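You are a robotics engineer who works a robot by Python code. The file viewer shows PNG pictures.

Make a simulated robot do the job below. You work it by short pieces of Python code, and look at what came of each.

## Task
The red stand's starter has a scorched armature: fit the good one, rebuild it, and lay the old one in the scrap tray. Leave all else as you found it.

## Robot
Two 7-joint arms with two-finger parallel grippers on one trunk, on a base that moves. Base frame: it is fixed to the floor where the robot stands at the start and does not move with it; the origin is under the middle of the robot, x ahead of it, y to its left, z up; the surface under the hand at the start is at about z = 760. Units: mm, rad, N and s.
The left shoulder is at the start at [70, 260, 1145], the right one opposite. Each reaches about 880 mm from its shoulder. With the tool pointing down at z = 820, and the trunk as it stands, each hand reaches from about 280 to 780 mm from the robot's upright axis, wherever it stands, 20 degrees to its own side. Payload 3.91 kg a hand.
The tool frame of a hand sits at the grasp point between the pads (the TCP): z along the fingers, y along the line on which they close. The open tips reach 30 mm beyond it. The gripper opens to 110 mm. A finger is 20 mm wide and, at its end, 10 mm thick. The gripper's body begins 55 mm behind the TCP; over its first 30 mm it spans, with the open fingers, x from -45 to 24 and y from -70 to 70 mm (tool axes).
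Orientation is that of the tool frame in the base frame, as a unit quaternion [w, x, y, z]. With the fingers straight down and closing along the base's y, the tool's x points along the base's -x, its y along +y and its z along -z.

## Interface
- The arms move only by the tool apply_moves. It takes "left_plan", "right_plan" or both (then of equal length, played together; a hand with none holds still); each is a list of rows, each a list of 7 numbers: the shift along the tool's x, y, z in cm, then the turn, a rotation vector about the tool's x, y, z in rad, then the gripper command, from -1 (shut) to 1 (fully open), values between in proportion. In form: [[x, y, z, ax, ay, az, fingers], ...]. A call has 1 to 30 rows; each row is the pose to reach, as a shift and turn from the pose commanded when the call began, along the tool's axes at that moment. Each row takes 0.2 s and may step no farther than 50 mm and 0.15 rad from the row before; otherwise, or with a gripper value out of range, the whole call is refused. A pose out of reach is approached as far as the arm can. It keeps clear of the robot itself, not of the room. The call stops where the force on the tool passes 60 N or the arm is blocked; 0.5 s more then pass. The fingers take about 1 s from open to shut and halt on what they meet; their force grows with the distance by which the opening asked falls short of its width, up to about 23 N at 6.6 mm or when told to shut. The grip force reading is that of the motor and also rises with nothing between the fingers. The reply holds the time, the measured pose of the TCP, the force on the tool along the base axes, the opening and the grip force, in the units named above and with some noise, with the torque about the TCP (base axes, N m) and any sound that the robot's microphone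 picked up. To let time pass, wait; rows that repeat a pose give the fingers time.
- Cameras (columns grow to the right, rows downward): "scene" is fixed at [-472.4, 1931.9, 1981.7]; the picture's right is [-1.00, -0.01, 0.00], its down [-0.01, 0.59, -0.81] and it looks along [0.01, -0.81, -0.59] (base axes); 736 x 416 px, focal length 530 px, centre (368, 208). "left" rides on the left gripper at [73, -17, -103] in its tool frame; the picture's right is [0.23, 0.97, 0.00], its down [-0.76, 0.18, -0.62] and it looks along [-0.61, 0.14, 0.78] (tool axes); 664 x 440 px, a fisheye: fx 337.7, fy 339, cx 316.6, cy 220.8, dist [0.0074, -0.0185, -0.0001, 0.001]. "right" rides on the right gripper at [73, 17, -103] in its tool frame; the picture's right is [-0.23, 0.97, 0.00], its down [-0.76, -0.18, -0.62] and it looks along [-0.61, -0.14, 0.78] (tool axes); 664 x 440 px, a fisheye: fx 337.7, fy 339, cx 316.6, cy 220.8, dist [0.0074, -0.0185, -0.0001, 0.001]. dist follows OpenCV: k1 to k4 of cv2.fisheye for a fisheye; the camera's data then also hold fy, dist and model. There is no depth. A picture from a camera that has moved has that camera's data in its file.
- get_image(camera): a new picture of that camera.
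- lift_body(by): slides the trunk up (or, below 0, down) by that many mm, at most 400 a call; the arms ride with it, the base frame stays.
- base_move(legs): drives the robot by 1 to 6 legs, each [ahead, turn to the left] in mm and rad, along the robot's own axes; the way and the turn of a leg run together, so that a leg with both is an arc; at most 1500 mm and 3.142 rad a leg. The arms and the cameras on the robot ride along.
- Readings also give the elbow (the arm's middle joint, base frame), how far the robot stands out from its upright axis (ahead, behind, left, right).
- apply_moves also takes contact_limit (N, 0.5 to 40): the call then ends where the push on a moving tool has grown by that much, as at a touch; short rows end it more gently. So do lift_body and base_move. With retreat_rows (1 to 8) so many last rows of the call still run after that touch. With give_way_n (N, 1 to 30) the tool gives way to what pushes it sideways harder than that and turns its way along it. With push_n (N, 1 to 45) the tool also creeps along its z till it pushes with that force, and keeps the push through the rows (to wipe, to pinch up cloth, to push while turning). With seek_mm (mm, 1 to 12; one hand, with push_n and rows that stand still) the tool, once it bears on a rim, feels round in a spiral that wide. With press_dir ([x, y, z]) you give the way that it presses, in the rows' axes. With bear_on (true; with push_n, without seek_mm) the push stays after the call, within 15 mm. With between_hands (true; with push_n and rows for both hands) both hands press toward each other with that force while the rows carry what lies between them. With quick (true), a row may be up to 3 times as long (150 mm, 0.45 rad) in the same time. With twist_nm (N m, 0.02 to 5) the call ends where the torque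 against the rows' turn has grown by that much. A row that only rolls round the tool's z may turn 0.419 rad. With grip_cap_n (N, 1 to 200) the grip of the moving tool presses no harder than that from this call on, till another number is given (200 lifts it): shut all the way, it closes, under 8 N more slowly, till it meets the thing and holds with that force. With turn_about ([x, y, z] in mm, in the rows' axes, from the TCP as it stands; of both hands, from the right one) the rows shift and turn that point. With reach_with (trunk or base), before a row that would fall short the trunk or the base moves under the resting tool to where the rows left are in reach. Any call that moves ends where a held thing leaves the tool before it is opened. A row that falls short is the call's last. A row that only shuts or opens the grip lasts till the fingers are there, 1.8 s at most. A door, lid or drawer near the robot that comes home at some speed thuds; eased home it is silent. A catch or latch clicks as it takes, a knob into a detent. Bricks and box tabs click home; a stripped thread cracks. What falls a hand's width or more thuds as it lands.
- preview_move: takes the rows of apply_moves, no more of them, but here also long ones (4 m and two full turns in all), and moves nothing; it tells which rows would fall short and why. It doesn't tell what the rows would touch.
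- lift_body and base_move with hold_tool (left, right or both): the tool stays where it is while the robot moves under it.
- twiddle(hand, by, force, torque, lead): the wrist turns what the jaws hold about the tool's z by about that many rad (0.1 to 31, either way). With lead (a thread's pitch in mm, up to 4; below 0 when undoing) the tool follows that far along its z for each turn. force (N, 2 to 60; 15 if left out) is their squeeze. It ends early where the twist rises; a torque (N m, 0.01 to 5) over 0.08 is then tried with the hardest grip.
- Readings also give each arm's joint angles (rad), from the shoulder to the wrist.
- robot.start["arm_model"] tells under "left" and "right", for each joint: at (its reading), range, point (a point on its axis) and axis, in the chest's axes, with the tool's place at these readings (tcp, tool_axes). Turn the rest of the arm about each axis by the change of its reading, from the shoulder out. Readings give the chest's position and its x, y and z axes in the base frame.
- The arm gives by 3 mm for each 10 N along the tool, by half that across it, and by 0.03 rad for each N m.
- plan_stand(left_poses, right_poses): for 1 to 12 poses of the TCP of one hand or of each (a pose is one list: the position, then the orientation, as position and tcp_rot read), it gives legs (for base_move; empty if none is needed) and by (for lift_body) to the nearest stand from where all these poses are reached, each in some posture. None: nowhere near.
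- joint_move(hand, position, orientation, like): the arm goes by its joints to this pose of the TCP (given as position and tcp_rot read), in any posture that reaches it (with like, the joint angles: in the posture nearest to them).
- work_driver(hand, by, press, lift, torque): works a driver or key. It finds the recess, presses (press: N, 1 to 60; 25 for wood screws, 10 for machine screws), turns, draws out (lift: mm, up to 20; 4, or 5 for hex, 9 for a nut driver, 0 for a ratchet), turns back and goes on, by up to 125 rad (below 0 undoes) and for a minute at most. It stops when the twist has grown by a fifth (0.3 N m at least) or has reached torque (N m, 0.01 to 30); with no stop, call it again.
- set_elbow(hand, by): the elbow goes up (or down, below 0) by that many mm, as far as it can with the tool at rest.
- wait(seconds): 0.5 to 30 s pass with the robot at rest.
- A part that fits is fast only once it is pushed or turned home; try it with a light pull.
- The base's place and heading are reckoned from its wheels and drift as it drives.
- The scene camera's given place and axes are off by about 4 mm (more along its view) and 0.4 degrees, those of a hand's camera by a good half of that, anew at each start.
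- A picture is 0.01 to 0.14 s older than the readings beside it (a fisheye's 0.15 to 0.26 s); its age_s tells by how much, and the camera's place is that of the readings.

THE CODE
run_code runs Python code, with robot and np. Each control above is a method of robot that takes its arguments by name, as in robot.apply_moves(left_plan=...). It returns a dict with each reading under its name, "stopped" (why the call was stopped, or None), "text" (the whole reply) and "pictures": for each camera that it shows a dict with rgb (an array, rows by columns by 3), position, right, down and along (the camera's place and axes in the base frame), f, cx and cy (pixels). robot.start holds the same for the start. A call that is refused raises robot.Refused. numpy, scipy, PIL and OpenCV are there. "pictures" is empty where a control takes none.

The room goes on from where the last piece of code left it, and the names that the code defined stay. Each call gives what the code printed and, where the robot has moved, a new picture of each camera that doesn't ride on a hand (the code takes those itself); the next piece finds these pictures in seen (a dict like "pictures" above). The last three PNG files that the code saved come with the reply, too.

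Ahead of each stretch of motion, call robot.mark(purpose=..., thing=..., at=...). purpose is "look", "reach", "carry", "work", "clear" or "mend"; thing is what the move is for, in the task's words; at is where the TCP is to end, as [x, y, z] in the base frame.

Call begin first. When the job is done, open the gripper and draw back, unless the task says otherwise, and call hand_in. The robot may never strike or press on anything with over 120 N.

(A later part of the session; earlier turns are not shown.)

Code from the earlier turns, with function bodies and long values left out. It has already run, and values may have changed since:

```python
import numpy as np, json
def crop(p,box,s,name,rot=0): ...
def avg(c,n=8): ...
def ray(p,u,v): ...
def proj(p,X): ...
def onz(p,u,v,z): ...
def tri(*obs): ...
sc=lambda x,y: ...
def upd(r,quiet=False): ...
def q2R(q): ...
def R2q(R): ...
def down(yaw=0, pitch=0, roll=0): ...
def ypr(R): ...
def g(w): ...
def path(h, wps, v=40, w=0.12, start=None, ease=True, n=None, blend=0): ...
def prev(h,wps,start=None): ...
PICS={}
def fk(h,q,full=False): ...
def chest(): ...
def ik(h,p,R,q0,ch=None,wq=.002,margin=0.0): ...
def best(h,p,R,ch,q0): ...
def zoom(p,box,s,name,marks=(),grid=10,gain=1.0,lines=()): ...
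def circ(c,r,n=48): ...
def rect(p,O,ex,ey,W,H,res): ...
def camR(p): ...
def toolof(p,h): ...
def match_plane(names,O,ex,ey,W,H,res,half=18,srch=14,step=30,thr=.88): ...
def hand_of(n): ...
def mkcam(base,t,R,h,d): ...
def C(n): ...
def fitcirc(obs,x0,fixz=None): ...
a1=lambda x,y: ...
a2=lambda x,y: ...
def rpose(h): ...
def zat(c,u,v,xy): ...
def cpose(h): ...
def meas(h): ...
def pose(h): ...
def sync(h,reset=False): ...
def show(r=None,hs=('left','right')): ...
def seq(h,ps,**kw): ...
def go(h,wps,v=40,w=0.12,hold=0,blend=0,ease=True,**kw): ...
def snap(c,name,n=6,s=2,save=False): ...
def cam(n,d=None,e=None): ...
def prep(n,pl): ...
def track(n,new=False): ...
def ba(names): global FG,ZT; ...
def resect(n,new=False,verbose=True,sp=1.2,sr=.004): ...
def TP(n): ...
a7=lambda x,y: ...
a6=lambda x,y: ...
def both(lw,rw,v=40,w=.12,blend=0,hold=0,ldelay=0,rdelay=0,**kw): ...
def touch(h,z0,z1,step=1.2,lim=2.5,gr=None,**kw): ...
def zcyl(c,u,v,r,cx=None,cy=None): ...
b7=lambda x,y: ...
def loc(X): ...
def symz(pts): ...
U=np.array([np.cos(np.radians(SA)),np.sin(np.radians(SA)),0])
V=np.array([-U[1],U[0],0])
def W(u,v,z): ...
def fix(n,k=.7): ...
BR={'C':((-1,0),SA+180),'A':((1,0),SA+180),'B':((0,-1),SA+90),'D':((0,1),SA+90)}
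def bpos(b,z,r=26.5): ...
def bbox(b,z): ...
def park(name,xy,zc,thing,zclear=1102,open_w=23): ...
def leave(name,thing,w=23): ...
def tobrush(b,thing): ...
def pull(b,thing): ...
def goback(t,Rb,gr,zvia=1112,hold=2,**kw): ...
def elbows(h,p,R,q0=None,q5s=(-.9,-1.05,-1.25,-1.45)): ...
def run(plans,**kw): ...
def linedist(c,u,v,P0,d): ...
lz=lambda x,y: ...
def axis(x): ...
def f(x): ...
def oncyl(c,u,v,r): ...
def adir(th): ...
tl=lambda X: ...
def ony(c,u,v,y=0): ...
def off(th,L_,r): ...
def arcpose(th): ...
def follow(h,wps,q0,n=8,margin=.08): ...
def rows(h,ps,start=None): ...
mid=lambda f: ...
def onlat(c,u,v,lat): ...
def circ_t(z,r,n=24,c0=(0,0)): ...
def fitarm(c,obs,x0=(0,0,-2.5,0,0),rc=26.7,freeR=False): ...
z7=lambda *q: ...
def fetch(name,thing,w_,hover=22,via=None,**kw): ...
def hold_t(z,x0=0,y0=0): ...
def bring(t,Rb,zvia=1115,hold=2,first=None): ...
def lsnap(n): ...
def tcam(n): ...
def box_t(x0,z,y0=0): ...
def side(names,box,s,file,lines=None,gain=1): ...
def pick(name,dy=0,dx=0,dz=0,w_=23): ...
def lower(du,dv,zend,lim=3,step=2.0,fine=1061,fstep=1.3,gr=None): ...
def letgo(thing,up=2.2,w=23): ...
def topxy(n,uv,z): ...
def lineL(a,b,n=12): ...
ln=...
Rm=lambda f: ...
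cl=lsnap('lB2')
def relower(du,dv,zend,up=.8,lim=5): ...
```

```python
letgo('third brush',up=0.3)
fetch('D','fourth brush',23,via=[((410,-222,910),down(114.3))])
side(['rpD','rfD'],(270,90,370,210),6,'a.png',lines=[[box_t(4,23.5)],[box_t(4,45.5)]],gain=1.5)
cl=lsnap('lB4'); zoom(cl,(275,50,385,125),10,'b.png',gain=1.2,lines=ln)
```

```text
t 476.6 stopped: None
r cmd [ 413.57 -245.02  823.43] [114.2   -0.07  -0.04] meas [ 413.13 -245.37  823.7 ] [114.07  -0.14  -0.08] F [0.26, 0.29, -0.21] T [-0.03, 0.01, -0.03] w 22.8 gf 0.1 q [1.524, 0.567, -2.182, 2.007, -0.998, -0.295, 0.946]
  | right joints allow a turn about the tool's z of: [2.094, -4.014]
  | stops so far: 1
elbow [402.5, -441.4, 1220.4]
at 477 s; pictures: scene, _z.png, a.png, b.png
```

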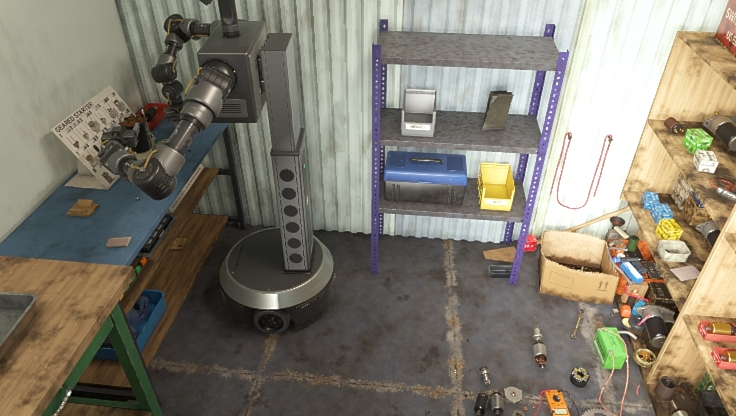

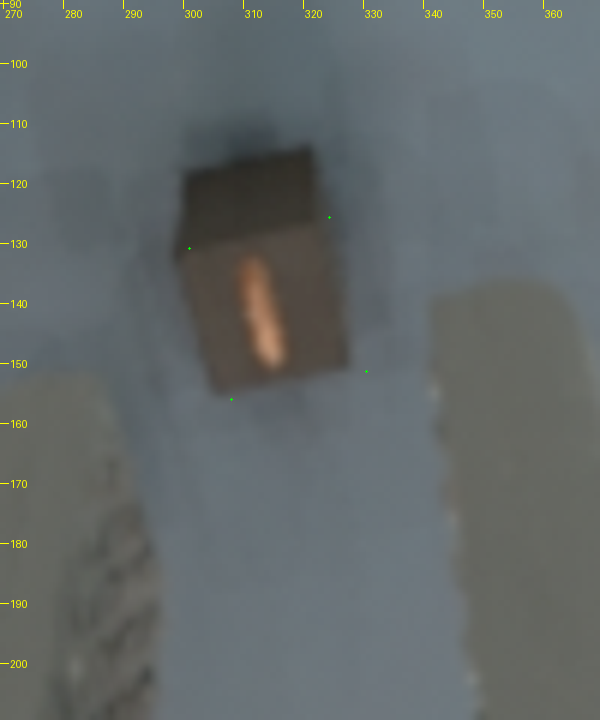

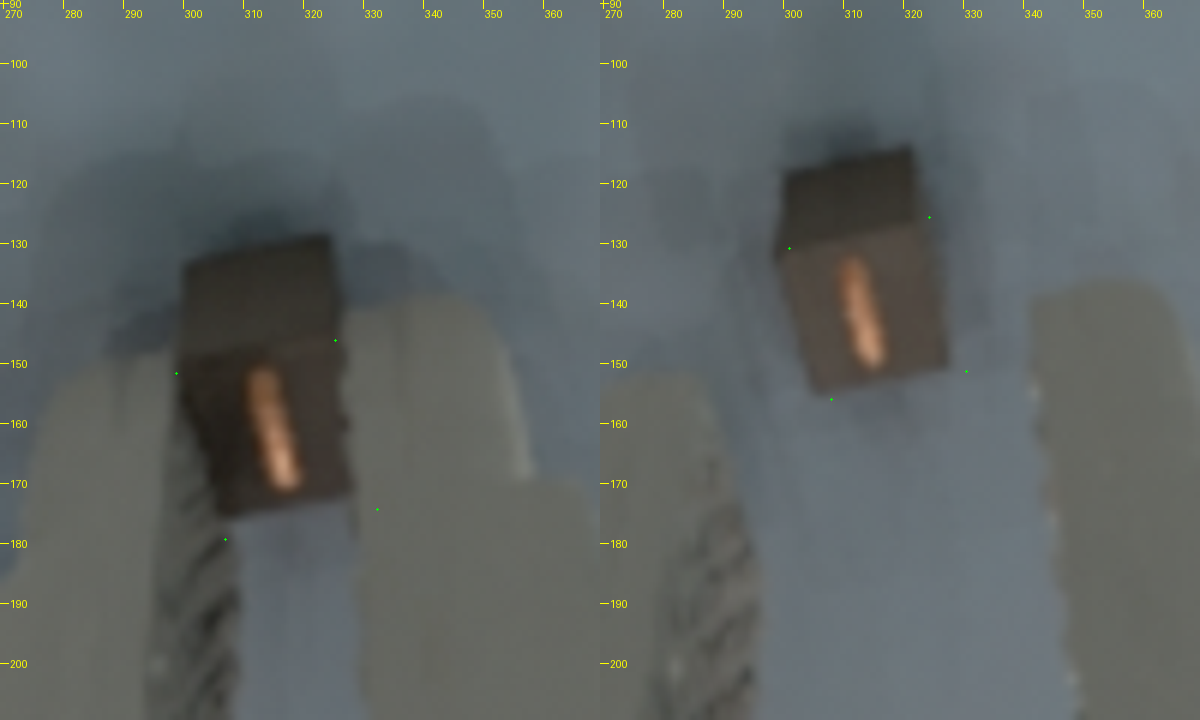

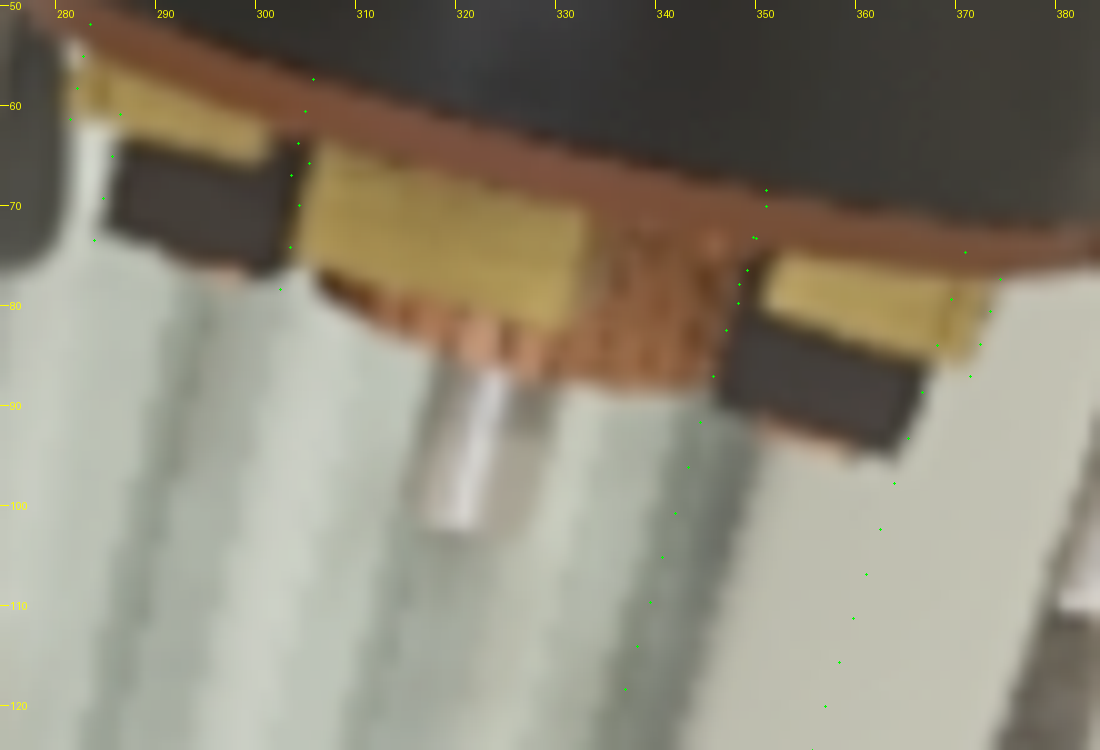

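```python
m=topxy('rfD',[(298.7,131.5),(322,126.8),(304.8,155.5),(327.7,150.8)],47.0)
m0=topxy('rpD',[(299.3,149.8),(306,176.3)],24.6)
pick('D',dy=m[1],dx=np.clip(m[0]-m0[0]+.3,-1.5,1.5),dz=-0.5)
side(['rgD','rpD','rkD'],(270,100,370,220),6,'a.png',lines=[[box_t(4,23.5)]]*3,gain=1.5)
```

```text
[[10.32, -7.09], [10.14, 4.35], [-3.08, -7.44], [-3.1, 4.26]] mean [ 3.57 -1.48]
[[11.34, -5.49], [-2.0, -5.93]] mean [ 4.67 -5.71]
t 479.0 stopped: None
r cmd [ 414.59 -243.68  800.66] [114.2   -0.07  -0.04] meas [ 415.44 -244.28  801.88] [114.18  -0.21   0.01] F [-0.06, 0.11, 0.07] T [0.03, 0.0, -0.01] w 10.8 gf 23.0 q [1.473, 0.553, -2.183, 1.948, -0.97, -0.312, 0.904]
  | right joints allow a turn about the tool's z of: [2.094, -4.014]
  | stops so far: 1
at 479 s; pictures: scene, _z.png, a.png
```

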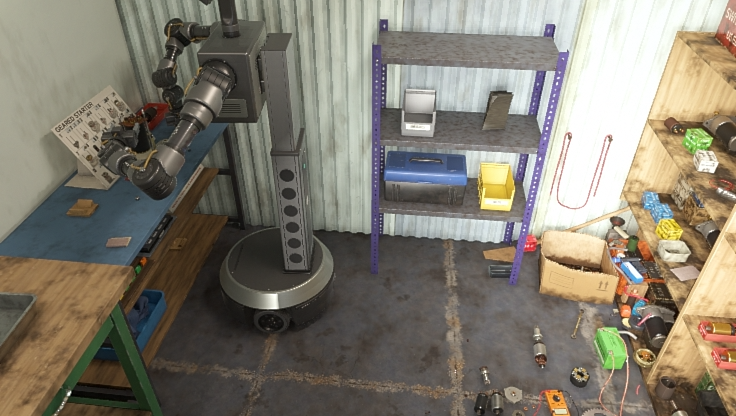

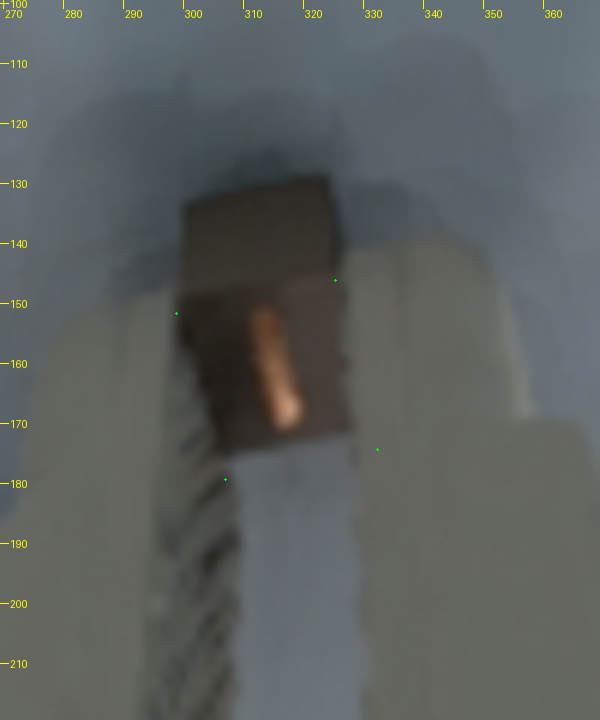

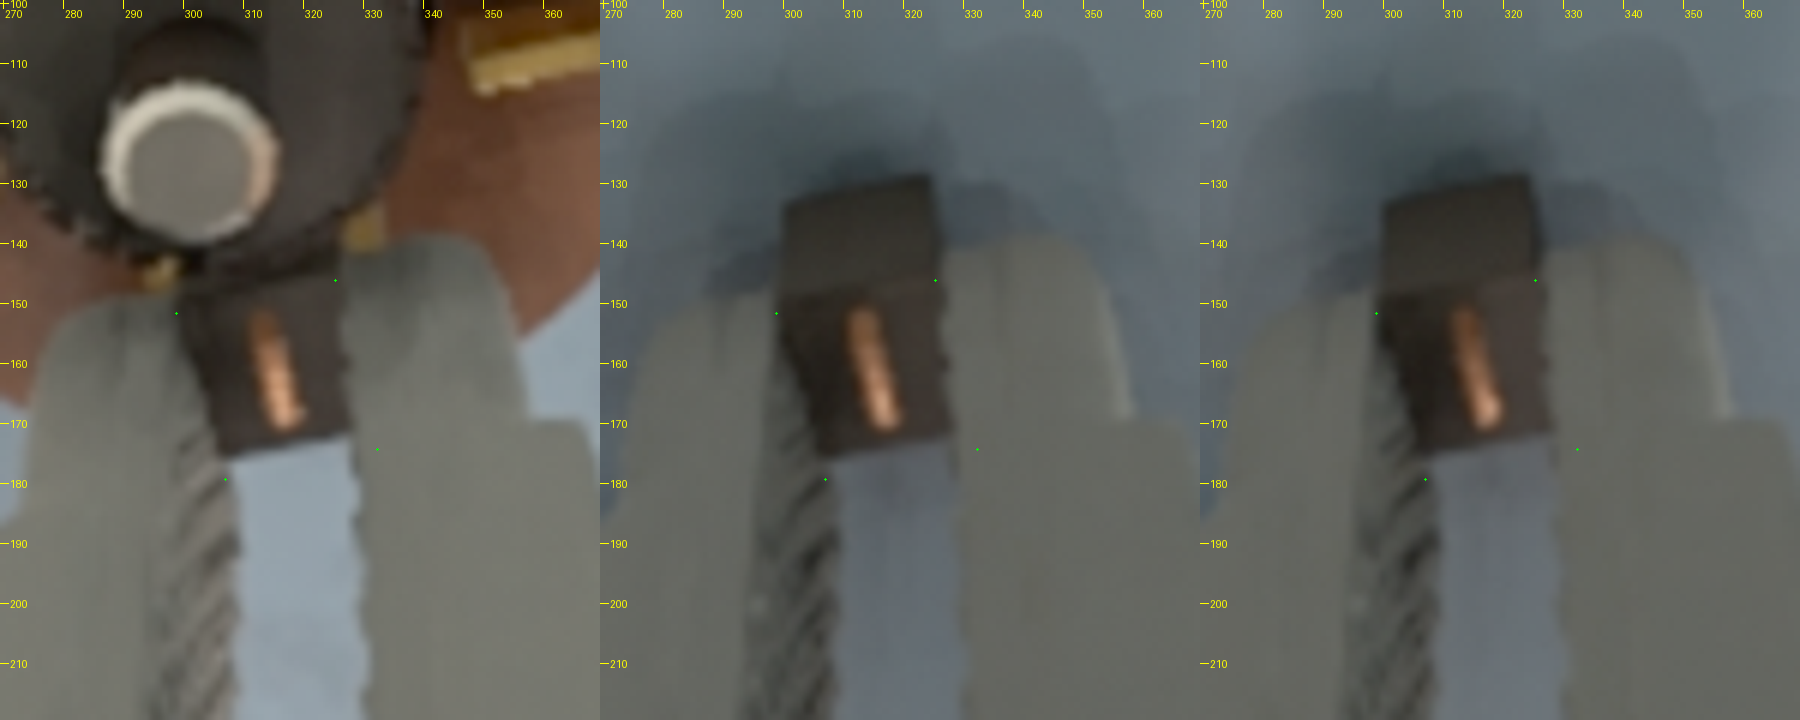

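```python
b='D'; Rb=down(BR[b][1])
robot.mark(purpose='carry',thing='fourth brush, into its holder',at=list(bpos(b,1052,26.9)))
r=bring(bpos(b,1072,27.0)-0.4*np.r_[U[:2],0],Rb,first=(410,-220,912))
snap('right','rD1'); c=resect('rD1'); print(loc(TP('rD1')[0]), 'ref', loc(TP('ruD')[0]), ypr(TP('ruD')[1]), loc(TP('rgD')[0]))
side(['ruD','rD1'],(250,70,390,220),6,'a.png',gain=1.4)
cl=lsnap('lD1'); zoom(cl,(275,50,385,125),10,'b.png',gain=1.2,lines=[lineL(W(u,29.5,1028),W(u,29.5,1050),6) for u in(6,-6)]+[lineL(W(u,32.3,1012.6),W(u,32.3,1019.7),3) for u in(8.6,-8.6)])
```

```text
t 482.9 stopped: None
r cmd [ 470.     71.54 1072.59] [114.18  -0.06   0.  ] meas [ 469.92   71.37 1073.78] [114.23  -0.18   0.01] F [-0.08, 0.45, -0.38] T [-0.01, 0.0, 0.02] w 10.8 gf 23.1 q [2.009, -0.199, -1.887, 1.51, -1.192, 0.45, 1.306]
  | right joints allow a turn about the tool's z of: [1.745, -2.793]
  | stops so far: 1
rD1 marks {'sheet': 41, 'table': 21} rms 0.22 tcp [ 470.03   71.26 1073.16] [114.16  -0.2    0.03] sd [0.34 0.19 0.33] minus cmd [ 0.03 -0.28  0.56]
[  -0.56   26.67 1073.16] ref [  -0.84   25.35 1071.76] [113.76   0.13   0.02] [  -0.13   26.74 1052.77]
at 483 s; pictures: scene, _z.png, a.png, b.png
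```

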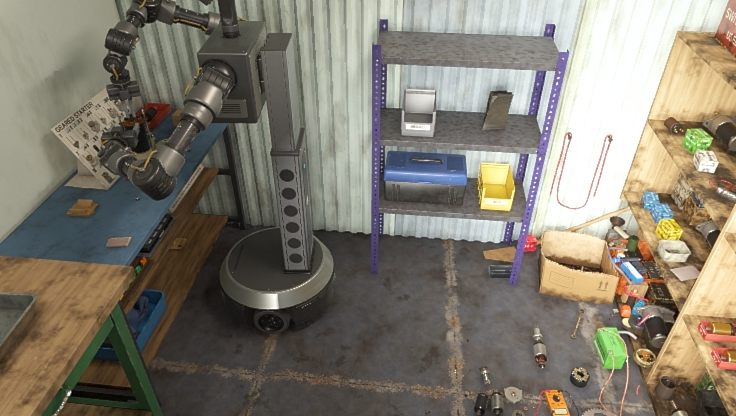

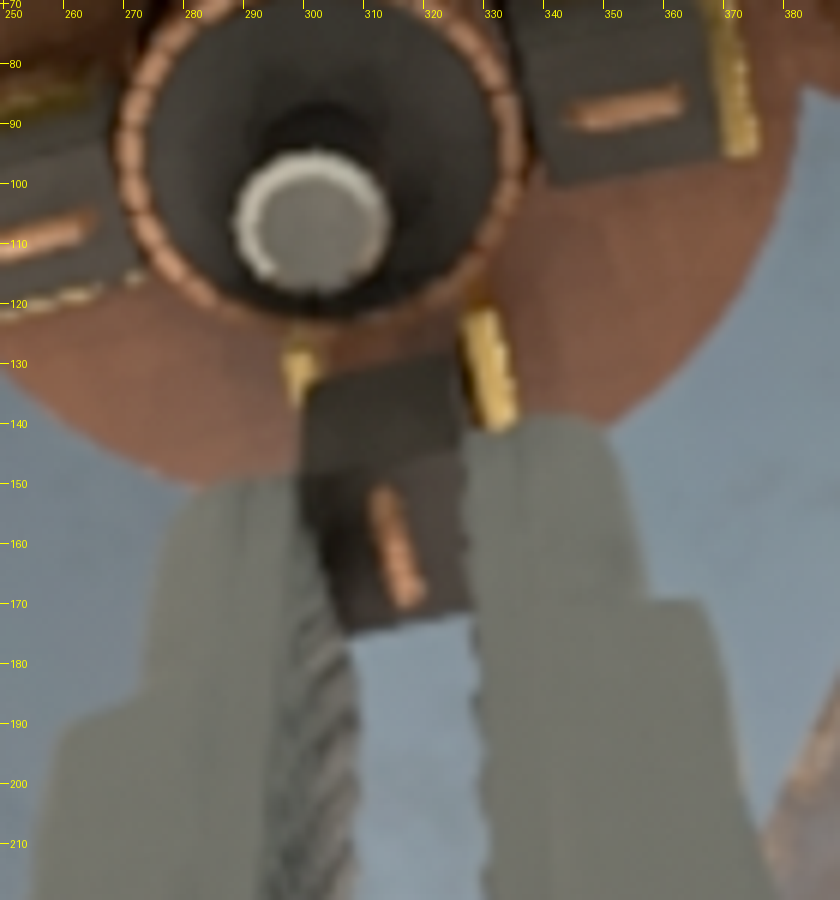

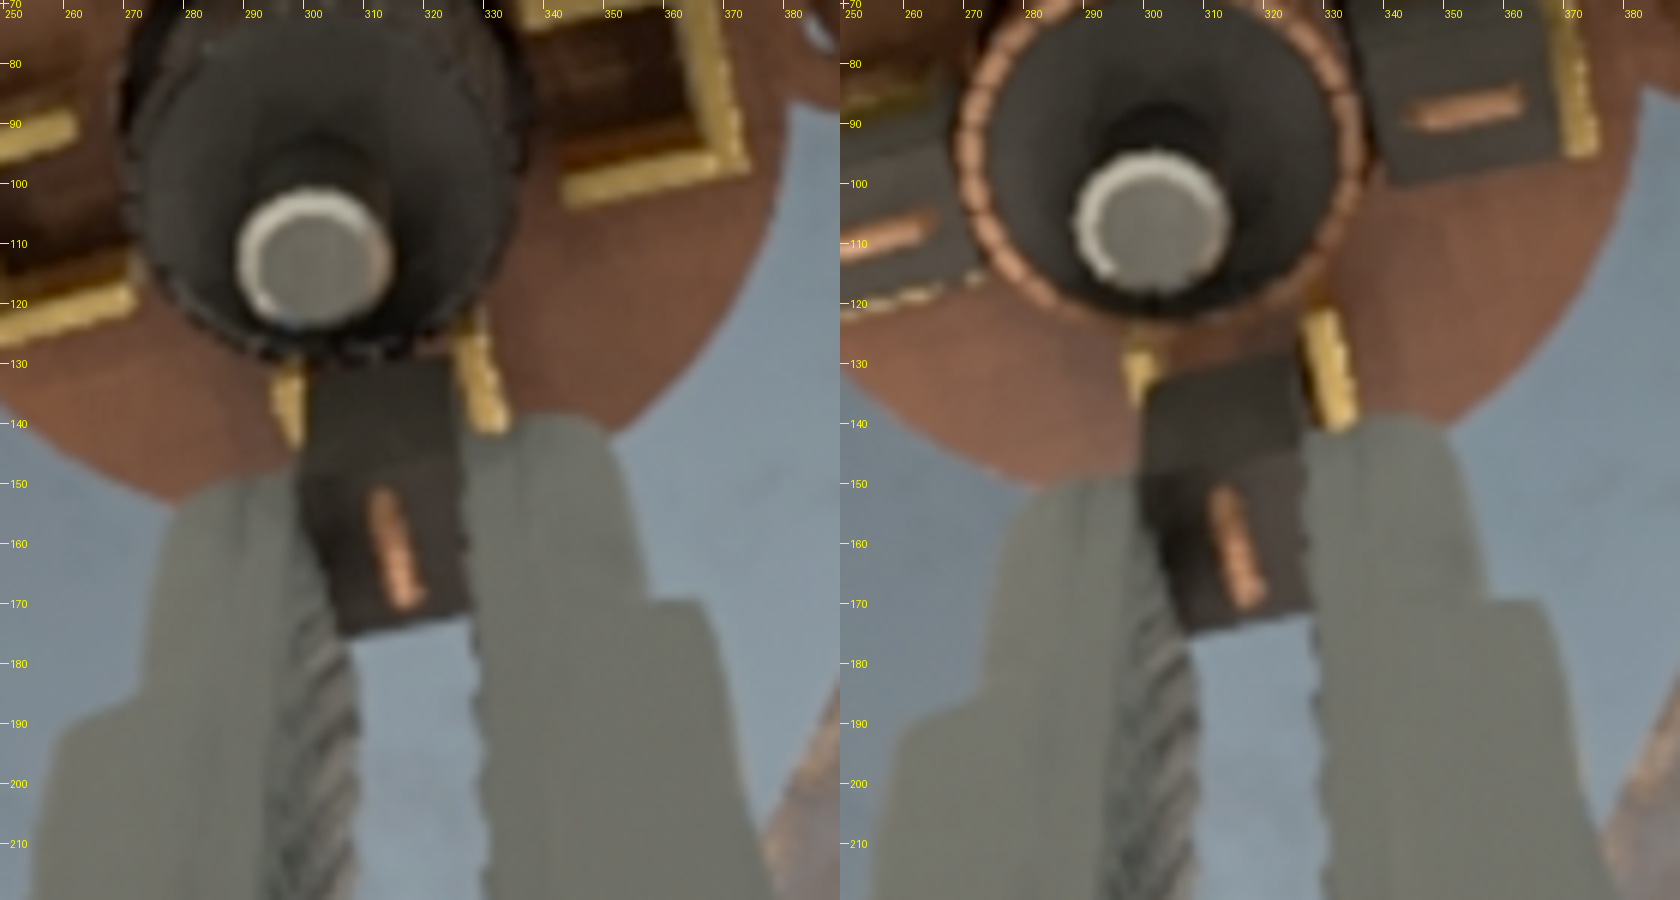

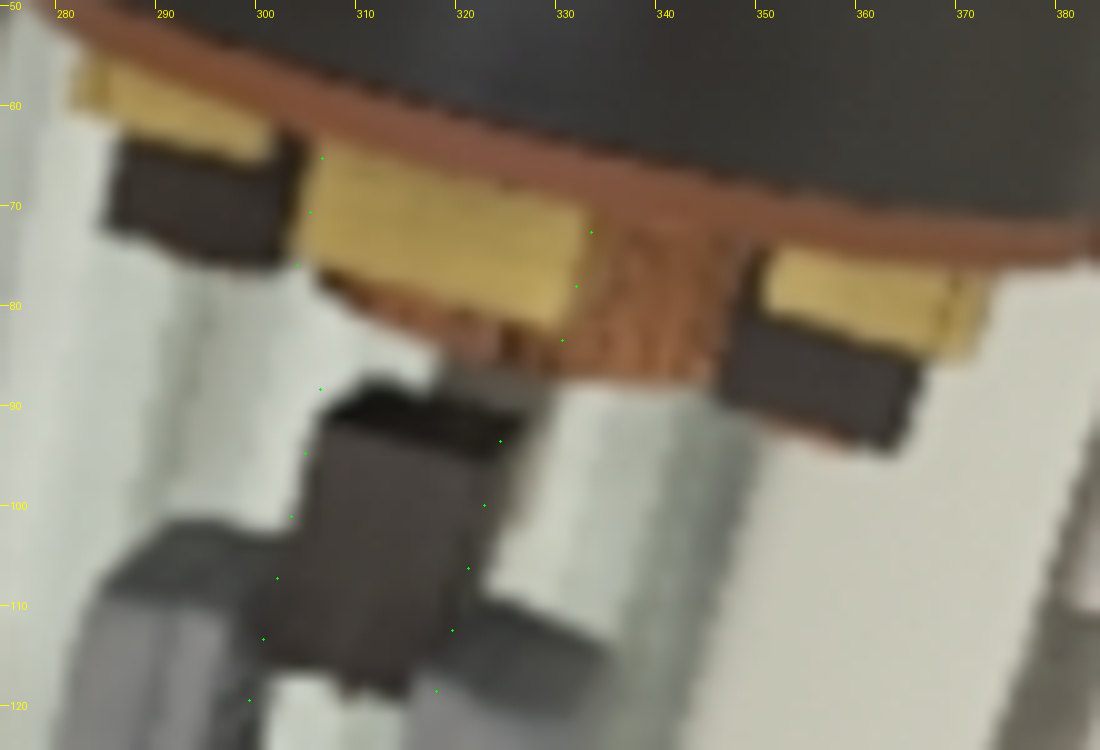

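```python
topxy('rD1',[(329.8,122),(333,139)],53.6); topxy('rD1',[(299,128.5),(300,134)],53.6)
topxy('rD1',[(300.3,133.2),(324,128.2)],40.7)
# commutator rim nearest the brush and plate's outer rim
topxy('rD1',[(307,123.5)],44.8)
for n,z in(('rgD',1052.8),('ruD',1071.8),('rD1',1073.3)):
    pass
topxy('ruD',[(328.2,124),(331.8,140.5)],52.1); topxy('ruD',[(297,131.5),(298.3,138)],52.1)
topxy('rgD',[(330.3,136)],33.1); topxy('rgD',[(296,145)],33.1)
side(['rgD','ruD','rD1'],(285,110,345,180),10,'a.png',gain=1.5)
```

```text
[[9.09, 8.15], [-0.42, 7.78]] mean [4.34 7.97]
[[9.15, -7.56], [6.1, -7.83]] mean [ 7.63 -7.69]
[[11.91, -5.61], [11.86, 5.59]] mean [11.89 -0.01]
[[14.3, -1.93]] mean [14.3  -1.93]
[[8.82, 7.24], [-0.41, 7.1]] mean [4.21 7.17]
[[8.41, -8.71], [4.8, -8.98]] mean [ 6.61 -8.84]
[[10.79, 8.04]] mean [10.79  8.04]
[[9.96, -7.76]] mean [ 9.96 -7.76]
at 483 s; pictures: _z.png, a.png
```

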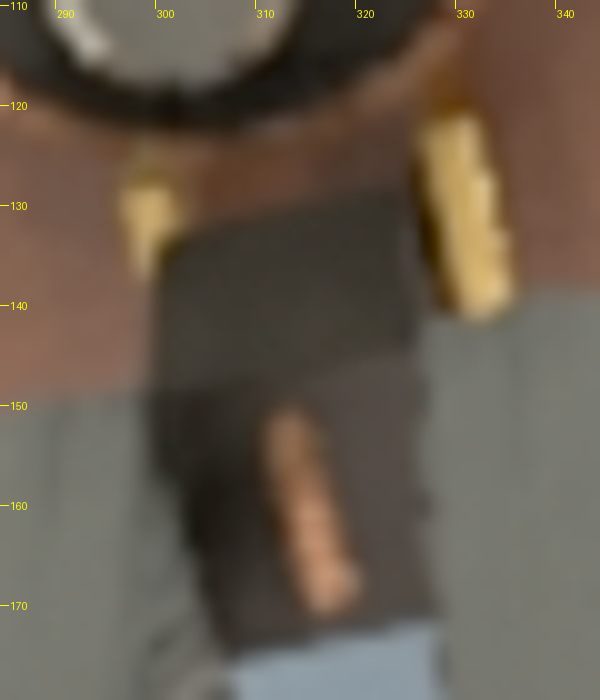

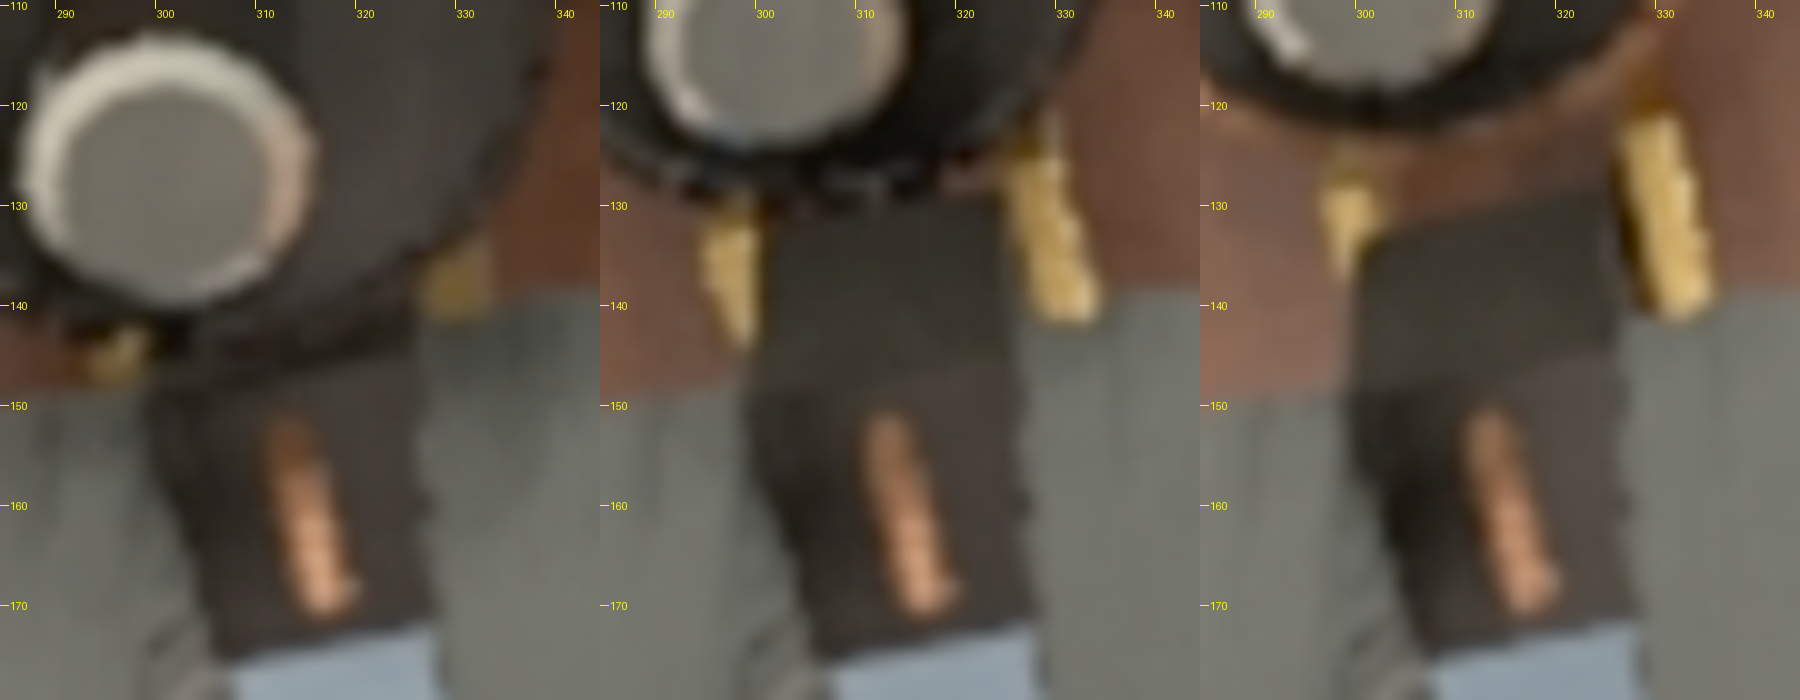

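```python
r=lower(-0.1,-0.4,1049.0,lim=5)
snap('right','rD2'); c=resect('rD2'); print(loc(TP('rD2')[0]), 'ref', loc(TP('rgD')[0]))
side(['rgD','rD2'],(250,70,390,220),6,'a.png',gain=1.4)
cl=lsnap('lD2'); zoom(cl,(275,50,385,125),10,'b.png',gain=1.2)
```

```text
t 486.3 stopped: stopped in row 14 (right hand): the force on the tool changed by as much as was asked; the commanded pose now lies on the row's line, as far along as the tool got
r cmd [ 469.67   70.69 1053.81] [114.21  -0.19   0.03] meas [ 469.67   70.69 1053.81] [114.21  -0.19   0.03] F [0.4, -0.3, 1.5] T [-0.01, -0.03, -0.02] w 10.8 gf 23.3 q [1.97, -0.201, -1.902, 1.515, -1.18, 0.412, 1.309]
  | right joints allow a turn about the tool's z of: [1.745, -2.793]
  | stops so far: 1
  | stopped in row 14 (right hand): the force on the tool changed by as much as was asked; the commanded pose now lies on the row's line, as far along as the tool got
rD2 marks {'sheet': 38, 'table': 19} rms 0.29 tcp [ 470.29   70.88 1054.2 ] [114.16  -0.19   0.05] sd [0.36 0.18 0.3 ] minus cmd [0.62 0.19 0.4 ]
[  -0.48   26.22 1054.2 ] ref [  -0.13   26.74 1052.77]
at 486 s; pictures: scene, _z.png, a.png, b.png
```

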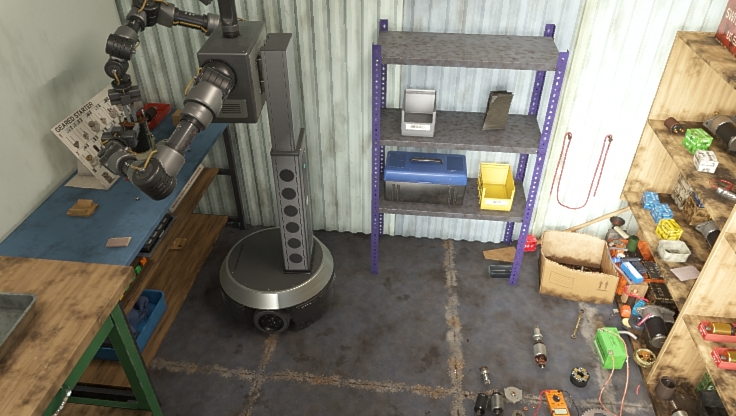

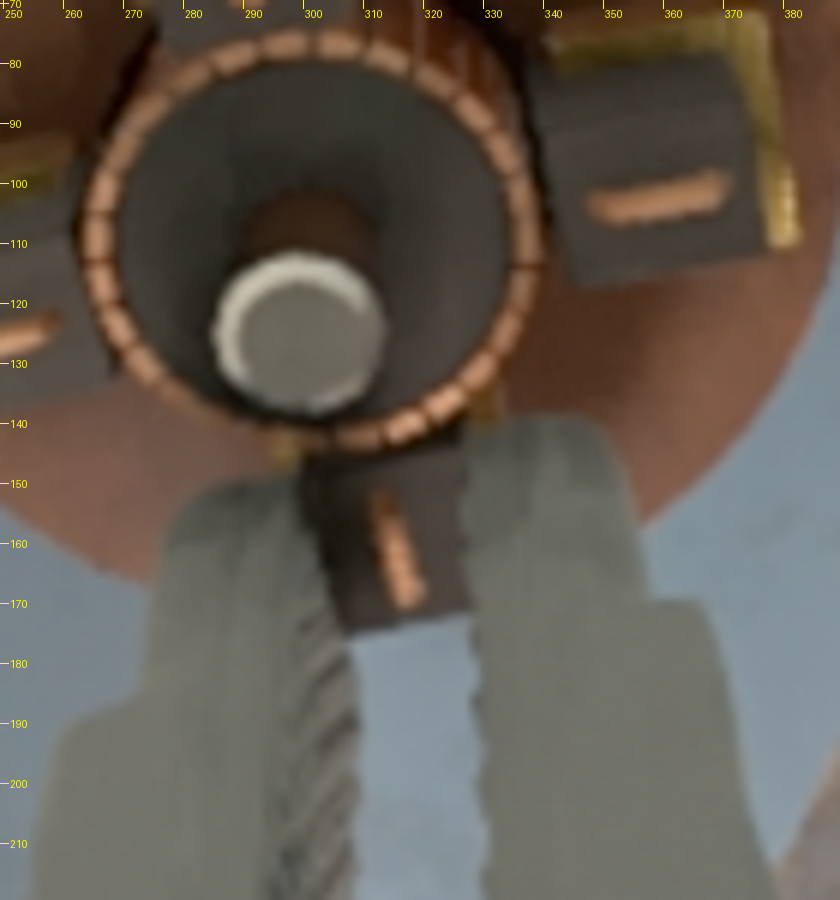

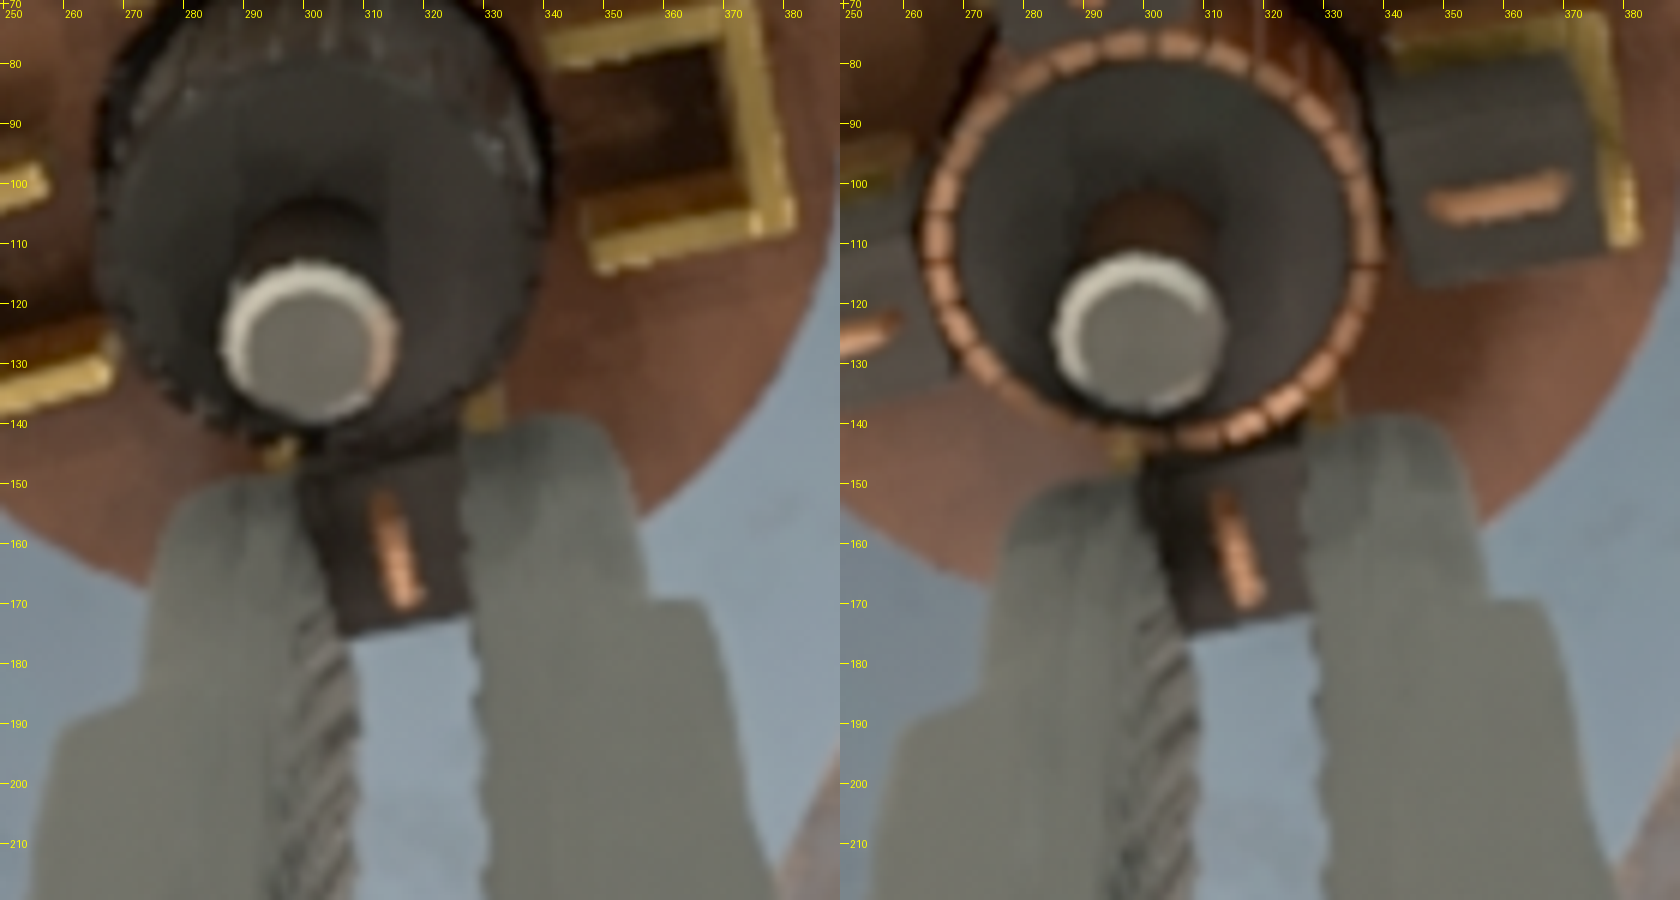

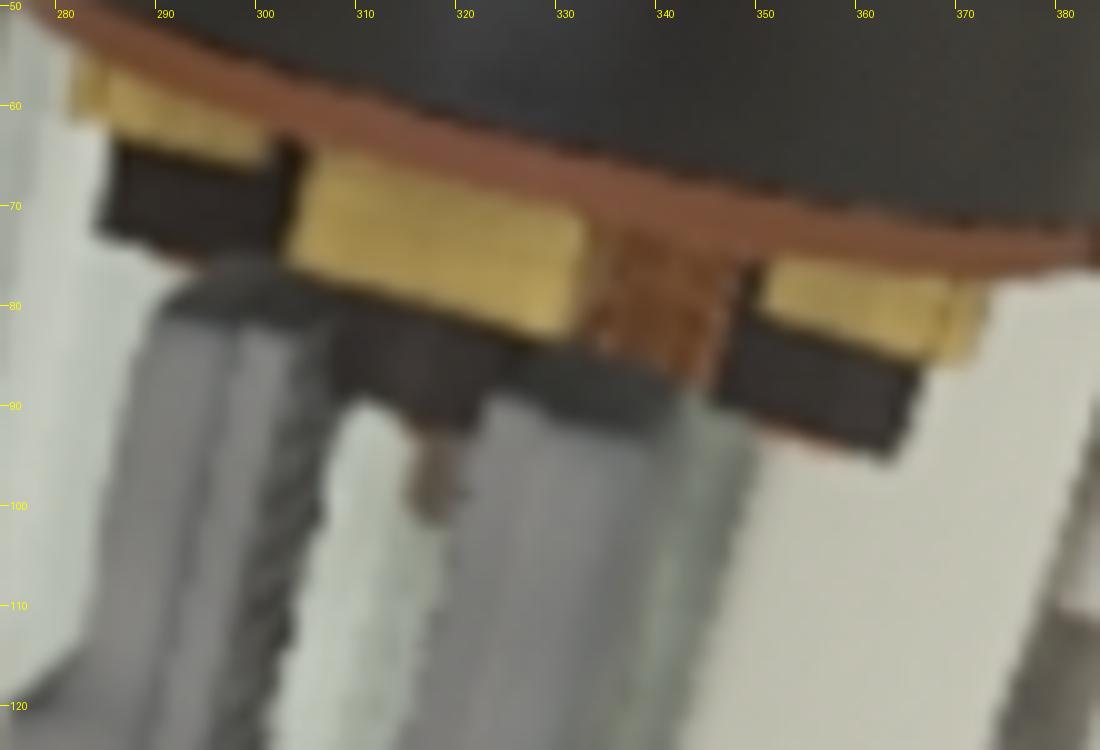

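```python
letgo('fourth brush',up=0)
fetch('cap','end cap',94,hover=26)
cl=lsnap('lD3'); zoom(cl,(275,50,385,125),10,'b.png',gain=1.2,lines=[lineL(W(6,29.5,1028.5),W(-6,29.5,1028.5),4),lineL(W(15.5,6,1028.5),W(29.5,6,1028.5),4),lineL(W(-15.5,6,1028.5),W(-29.5,6,1028.5),4)])
for n in('r13','r14','r15','r16','r17','rfcap'): print(n,PICS[n]['est'][0],ypr(PICS[n]['est'][1]))
side(['r13','r16','rfcap'],(190,40,460,290),2.4,'a.png',gain=1.2)
```

```text
t 492.1 stopped: None
r cmd [ 469.7  -174.83  821.94] [-155.78    0.02   -0.  ] meas [ 469.16 -174.07  822.02] [-155.81    0.04   -0.  ] F [0.25, 0.31, -0.01] T [0.01, 0.01, -0.02] w 93.8 gf 0.0 q [1.55, 0.332, -2.203, 1.768, -0.944, -0.134, -0.595]
  | right joints allow a turn about the tool's z of: [3.665, -2.443]
  | stops so far: 1
elbow [436.4, -361.5, 1225.5]
r13 [ 481.34   46.11 1047.56] [-155.87    0.04   -0.  ]
r14 [ 481.22   46.65 1061.4 ] [-155.84    0.02   -0.05]
r15 [ 470.23 -175.58  795.87] [-155.76    0.04   -0.13]
r16 [ 470.25 -175.38  821.66] [-155.77    0.04   -0.12]
r17 [ 479.59   46.57 1105.46] [-155.84   -0.16   -0.08]
rfcap [ 469.43 -174.45  821.98] [-155.8     0.03   -0.  ]
Traceback (most recent call last):
  File "code113", line 5, in <module>
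    side(['r13','r16','rfcap'],(190,40,460,290),2.4,'a.png',gain=1.2)
    ~~~~^^^^^^^^^^^^^^^^^^^^^^^^^^^^^^^^^^^^^^^^^^^^^^^^^^^^^^^^^^^^^
  File "code90", line 5, in side
    im=zoom(tcam(n),box,s,'/tmp/_z.png',lines=(lines[i] if lines else []),gain=gain)
  File "code10", line 6, in zoom
    im=Image.fromarray(a.astype(np.uint8)).crop(box); im=im.resize((im.width*s,im.height*s),Image.BICUBIC); d=ImageDraw.Draw(im)
                                                         ~~~~~~~~~^^^^^^^^^^^^^^^^^^^^^^^^^^^^^^^^^^^^^^^^
TypeError: 'float' object cannot be interpreted as an integer
at 492 s; pictures: scene, b.png
```

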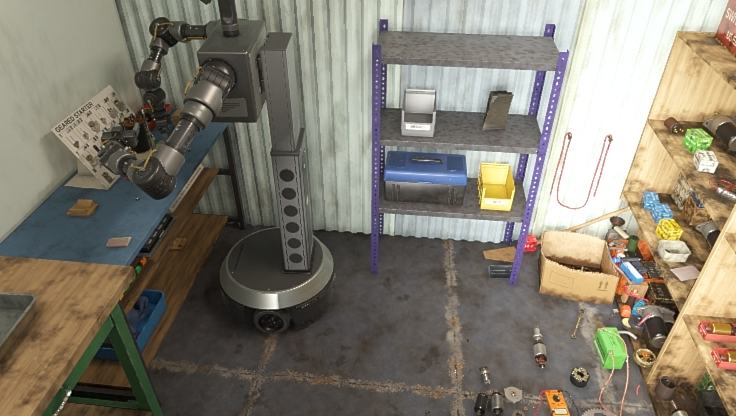

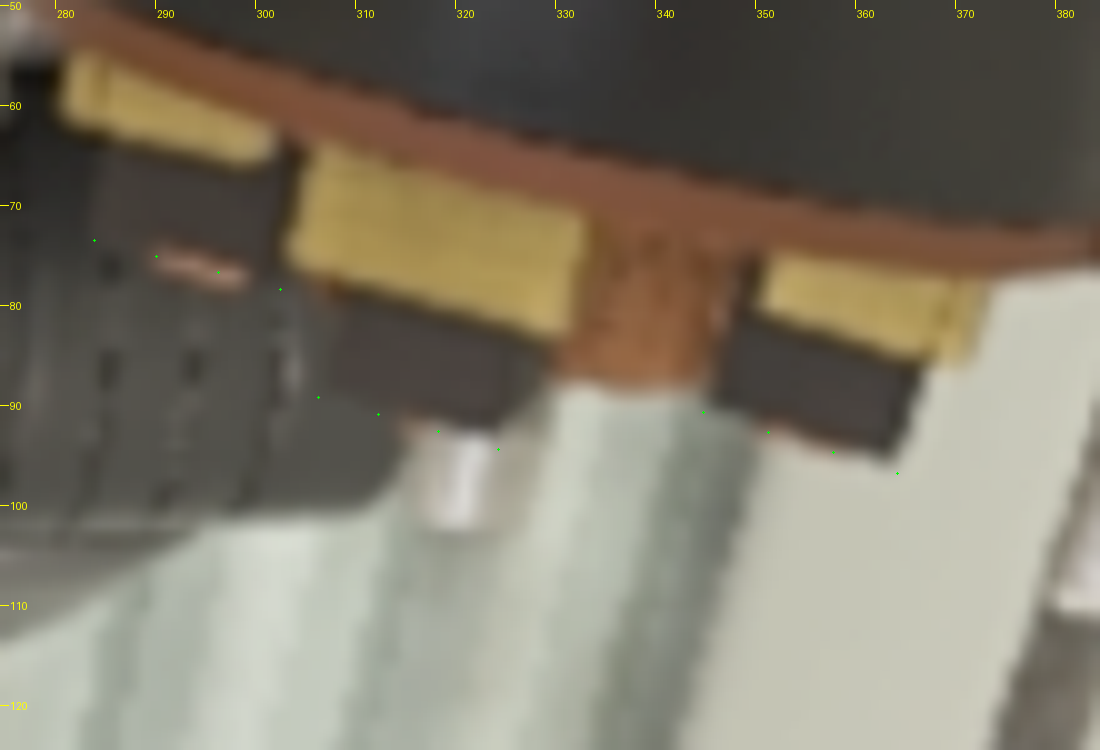

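```python
side(['r15','r16','rfcap'],(220,50,420,270),3,'a.png',gain=1.2,lines=[[circ_t(11.5,39),circ_t(11.5,4,8,(45,0))],[circ_t(37.5,39),circ_t(37.5,4,8,(45,0))],[circ_t(37.5,39),circ_t(37.5,4,8,(45,0))]])
side(['r13','r14'],(220,50,420,270),4,'b.png',gain=1.2,lines=[[circ_t(11.5,39),circ_t(11.5,4,8,(45,0))]]*2)
```

```text
at 492 s; pictures: a.png, _z.png, b.png
```

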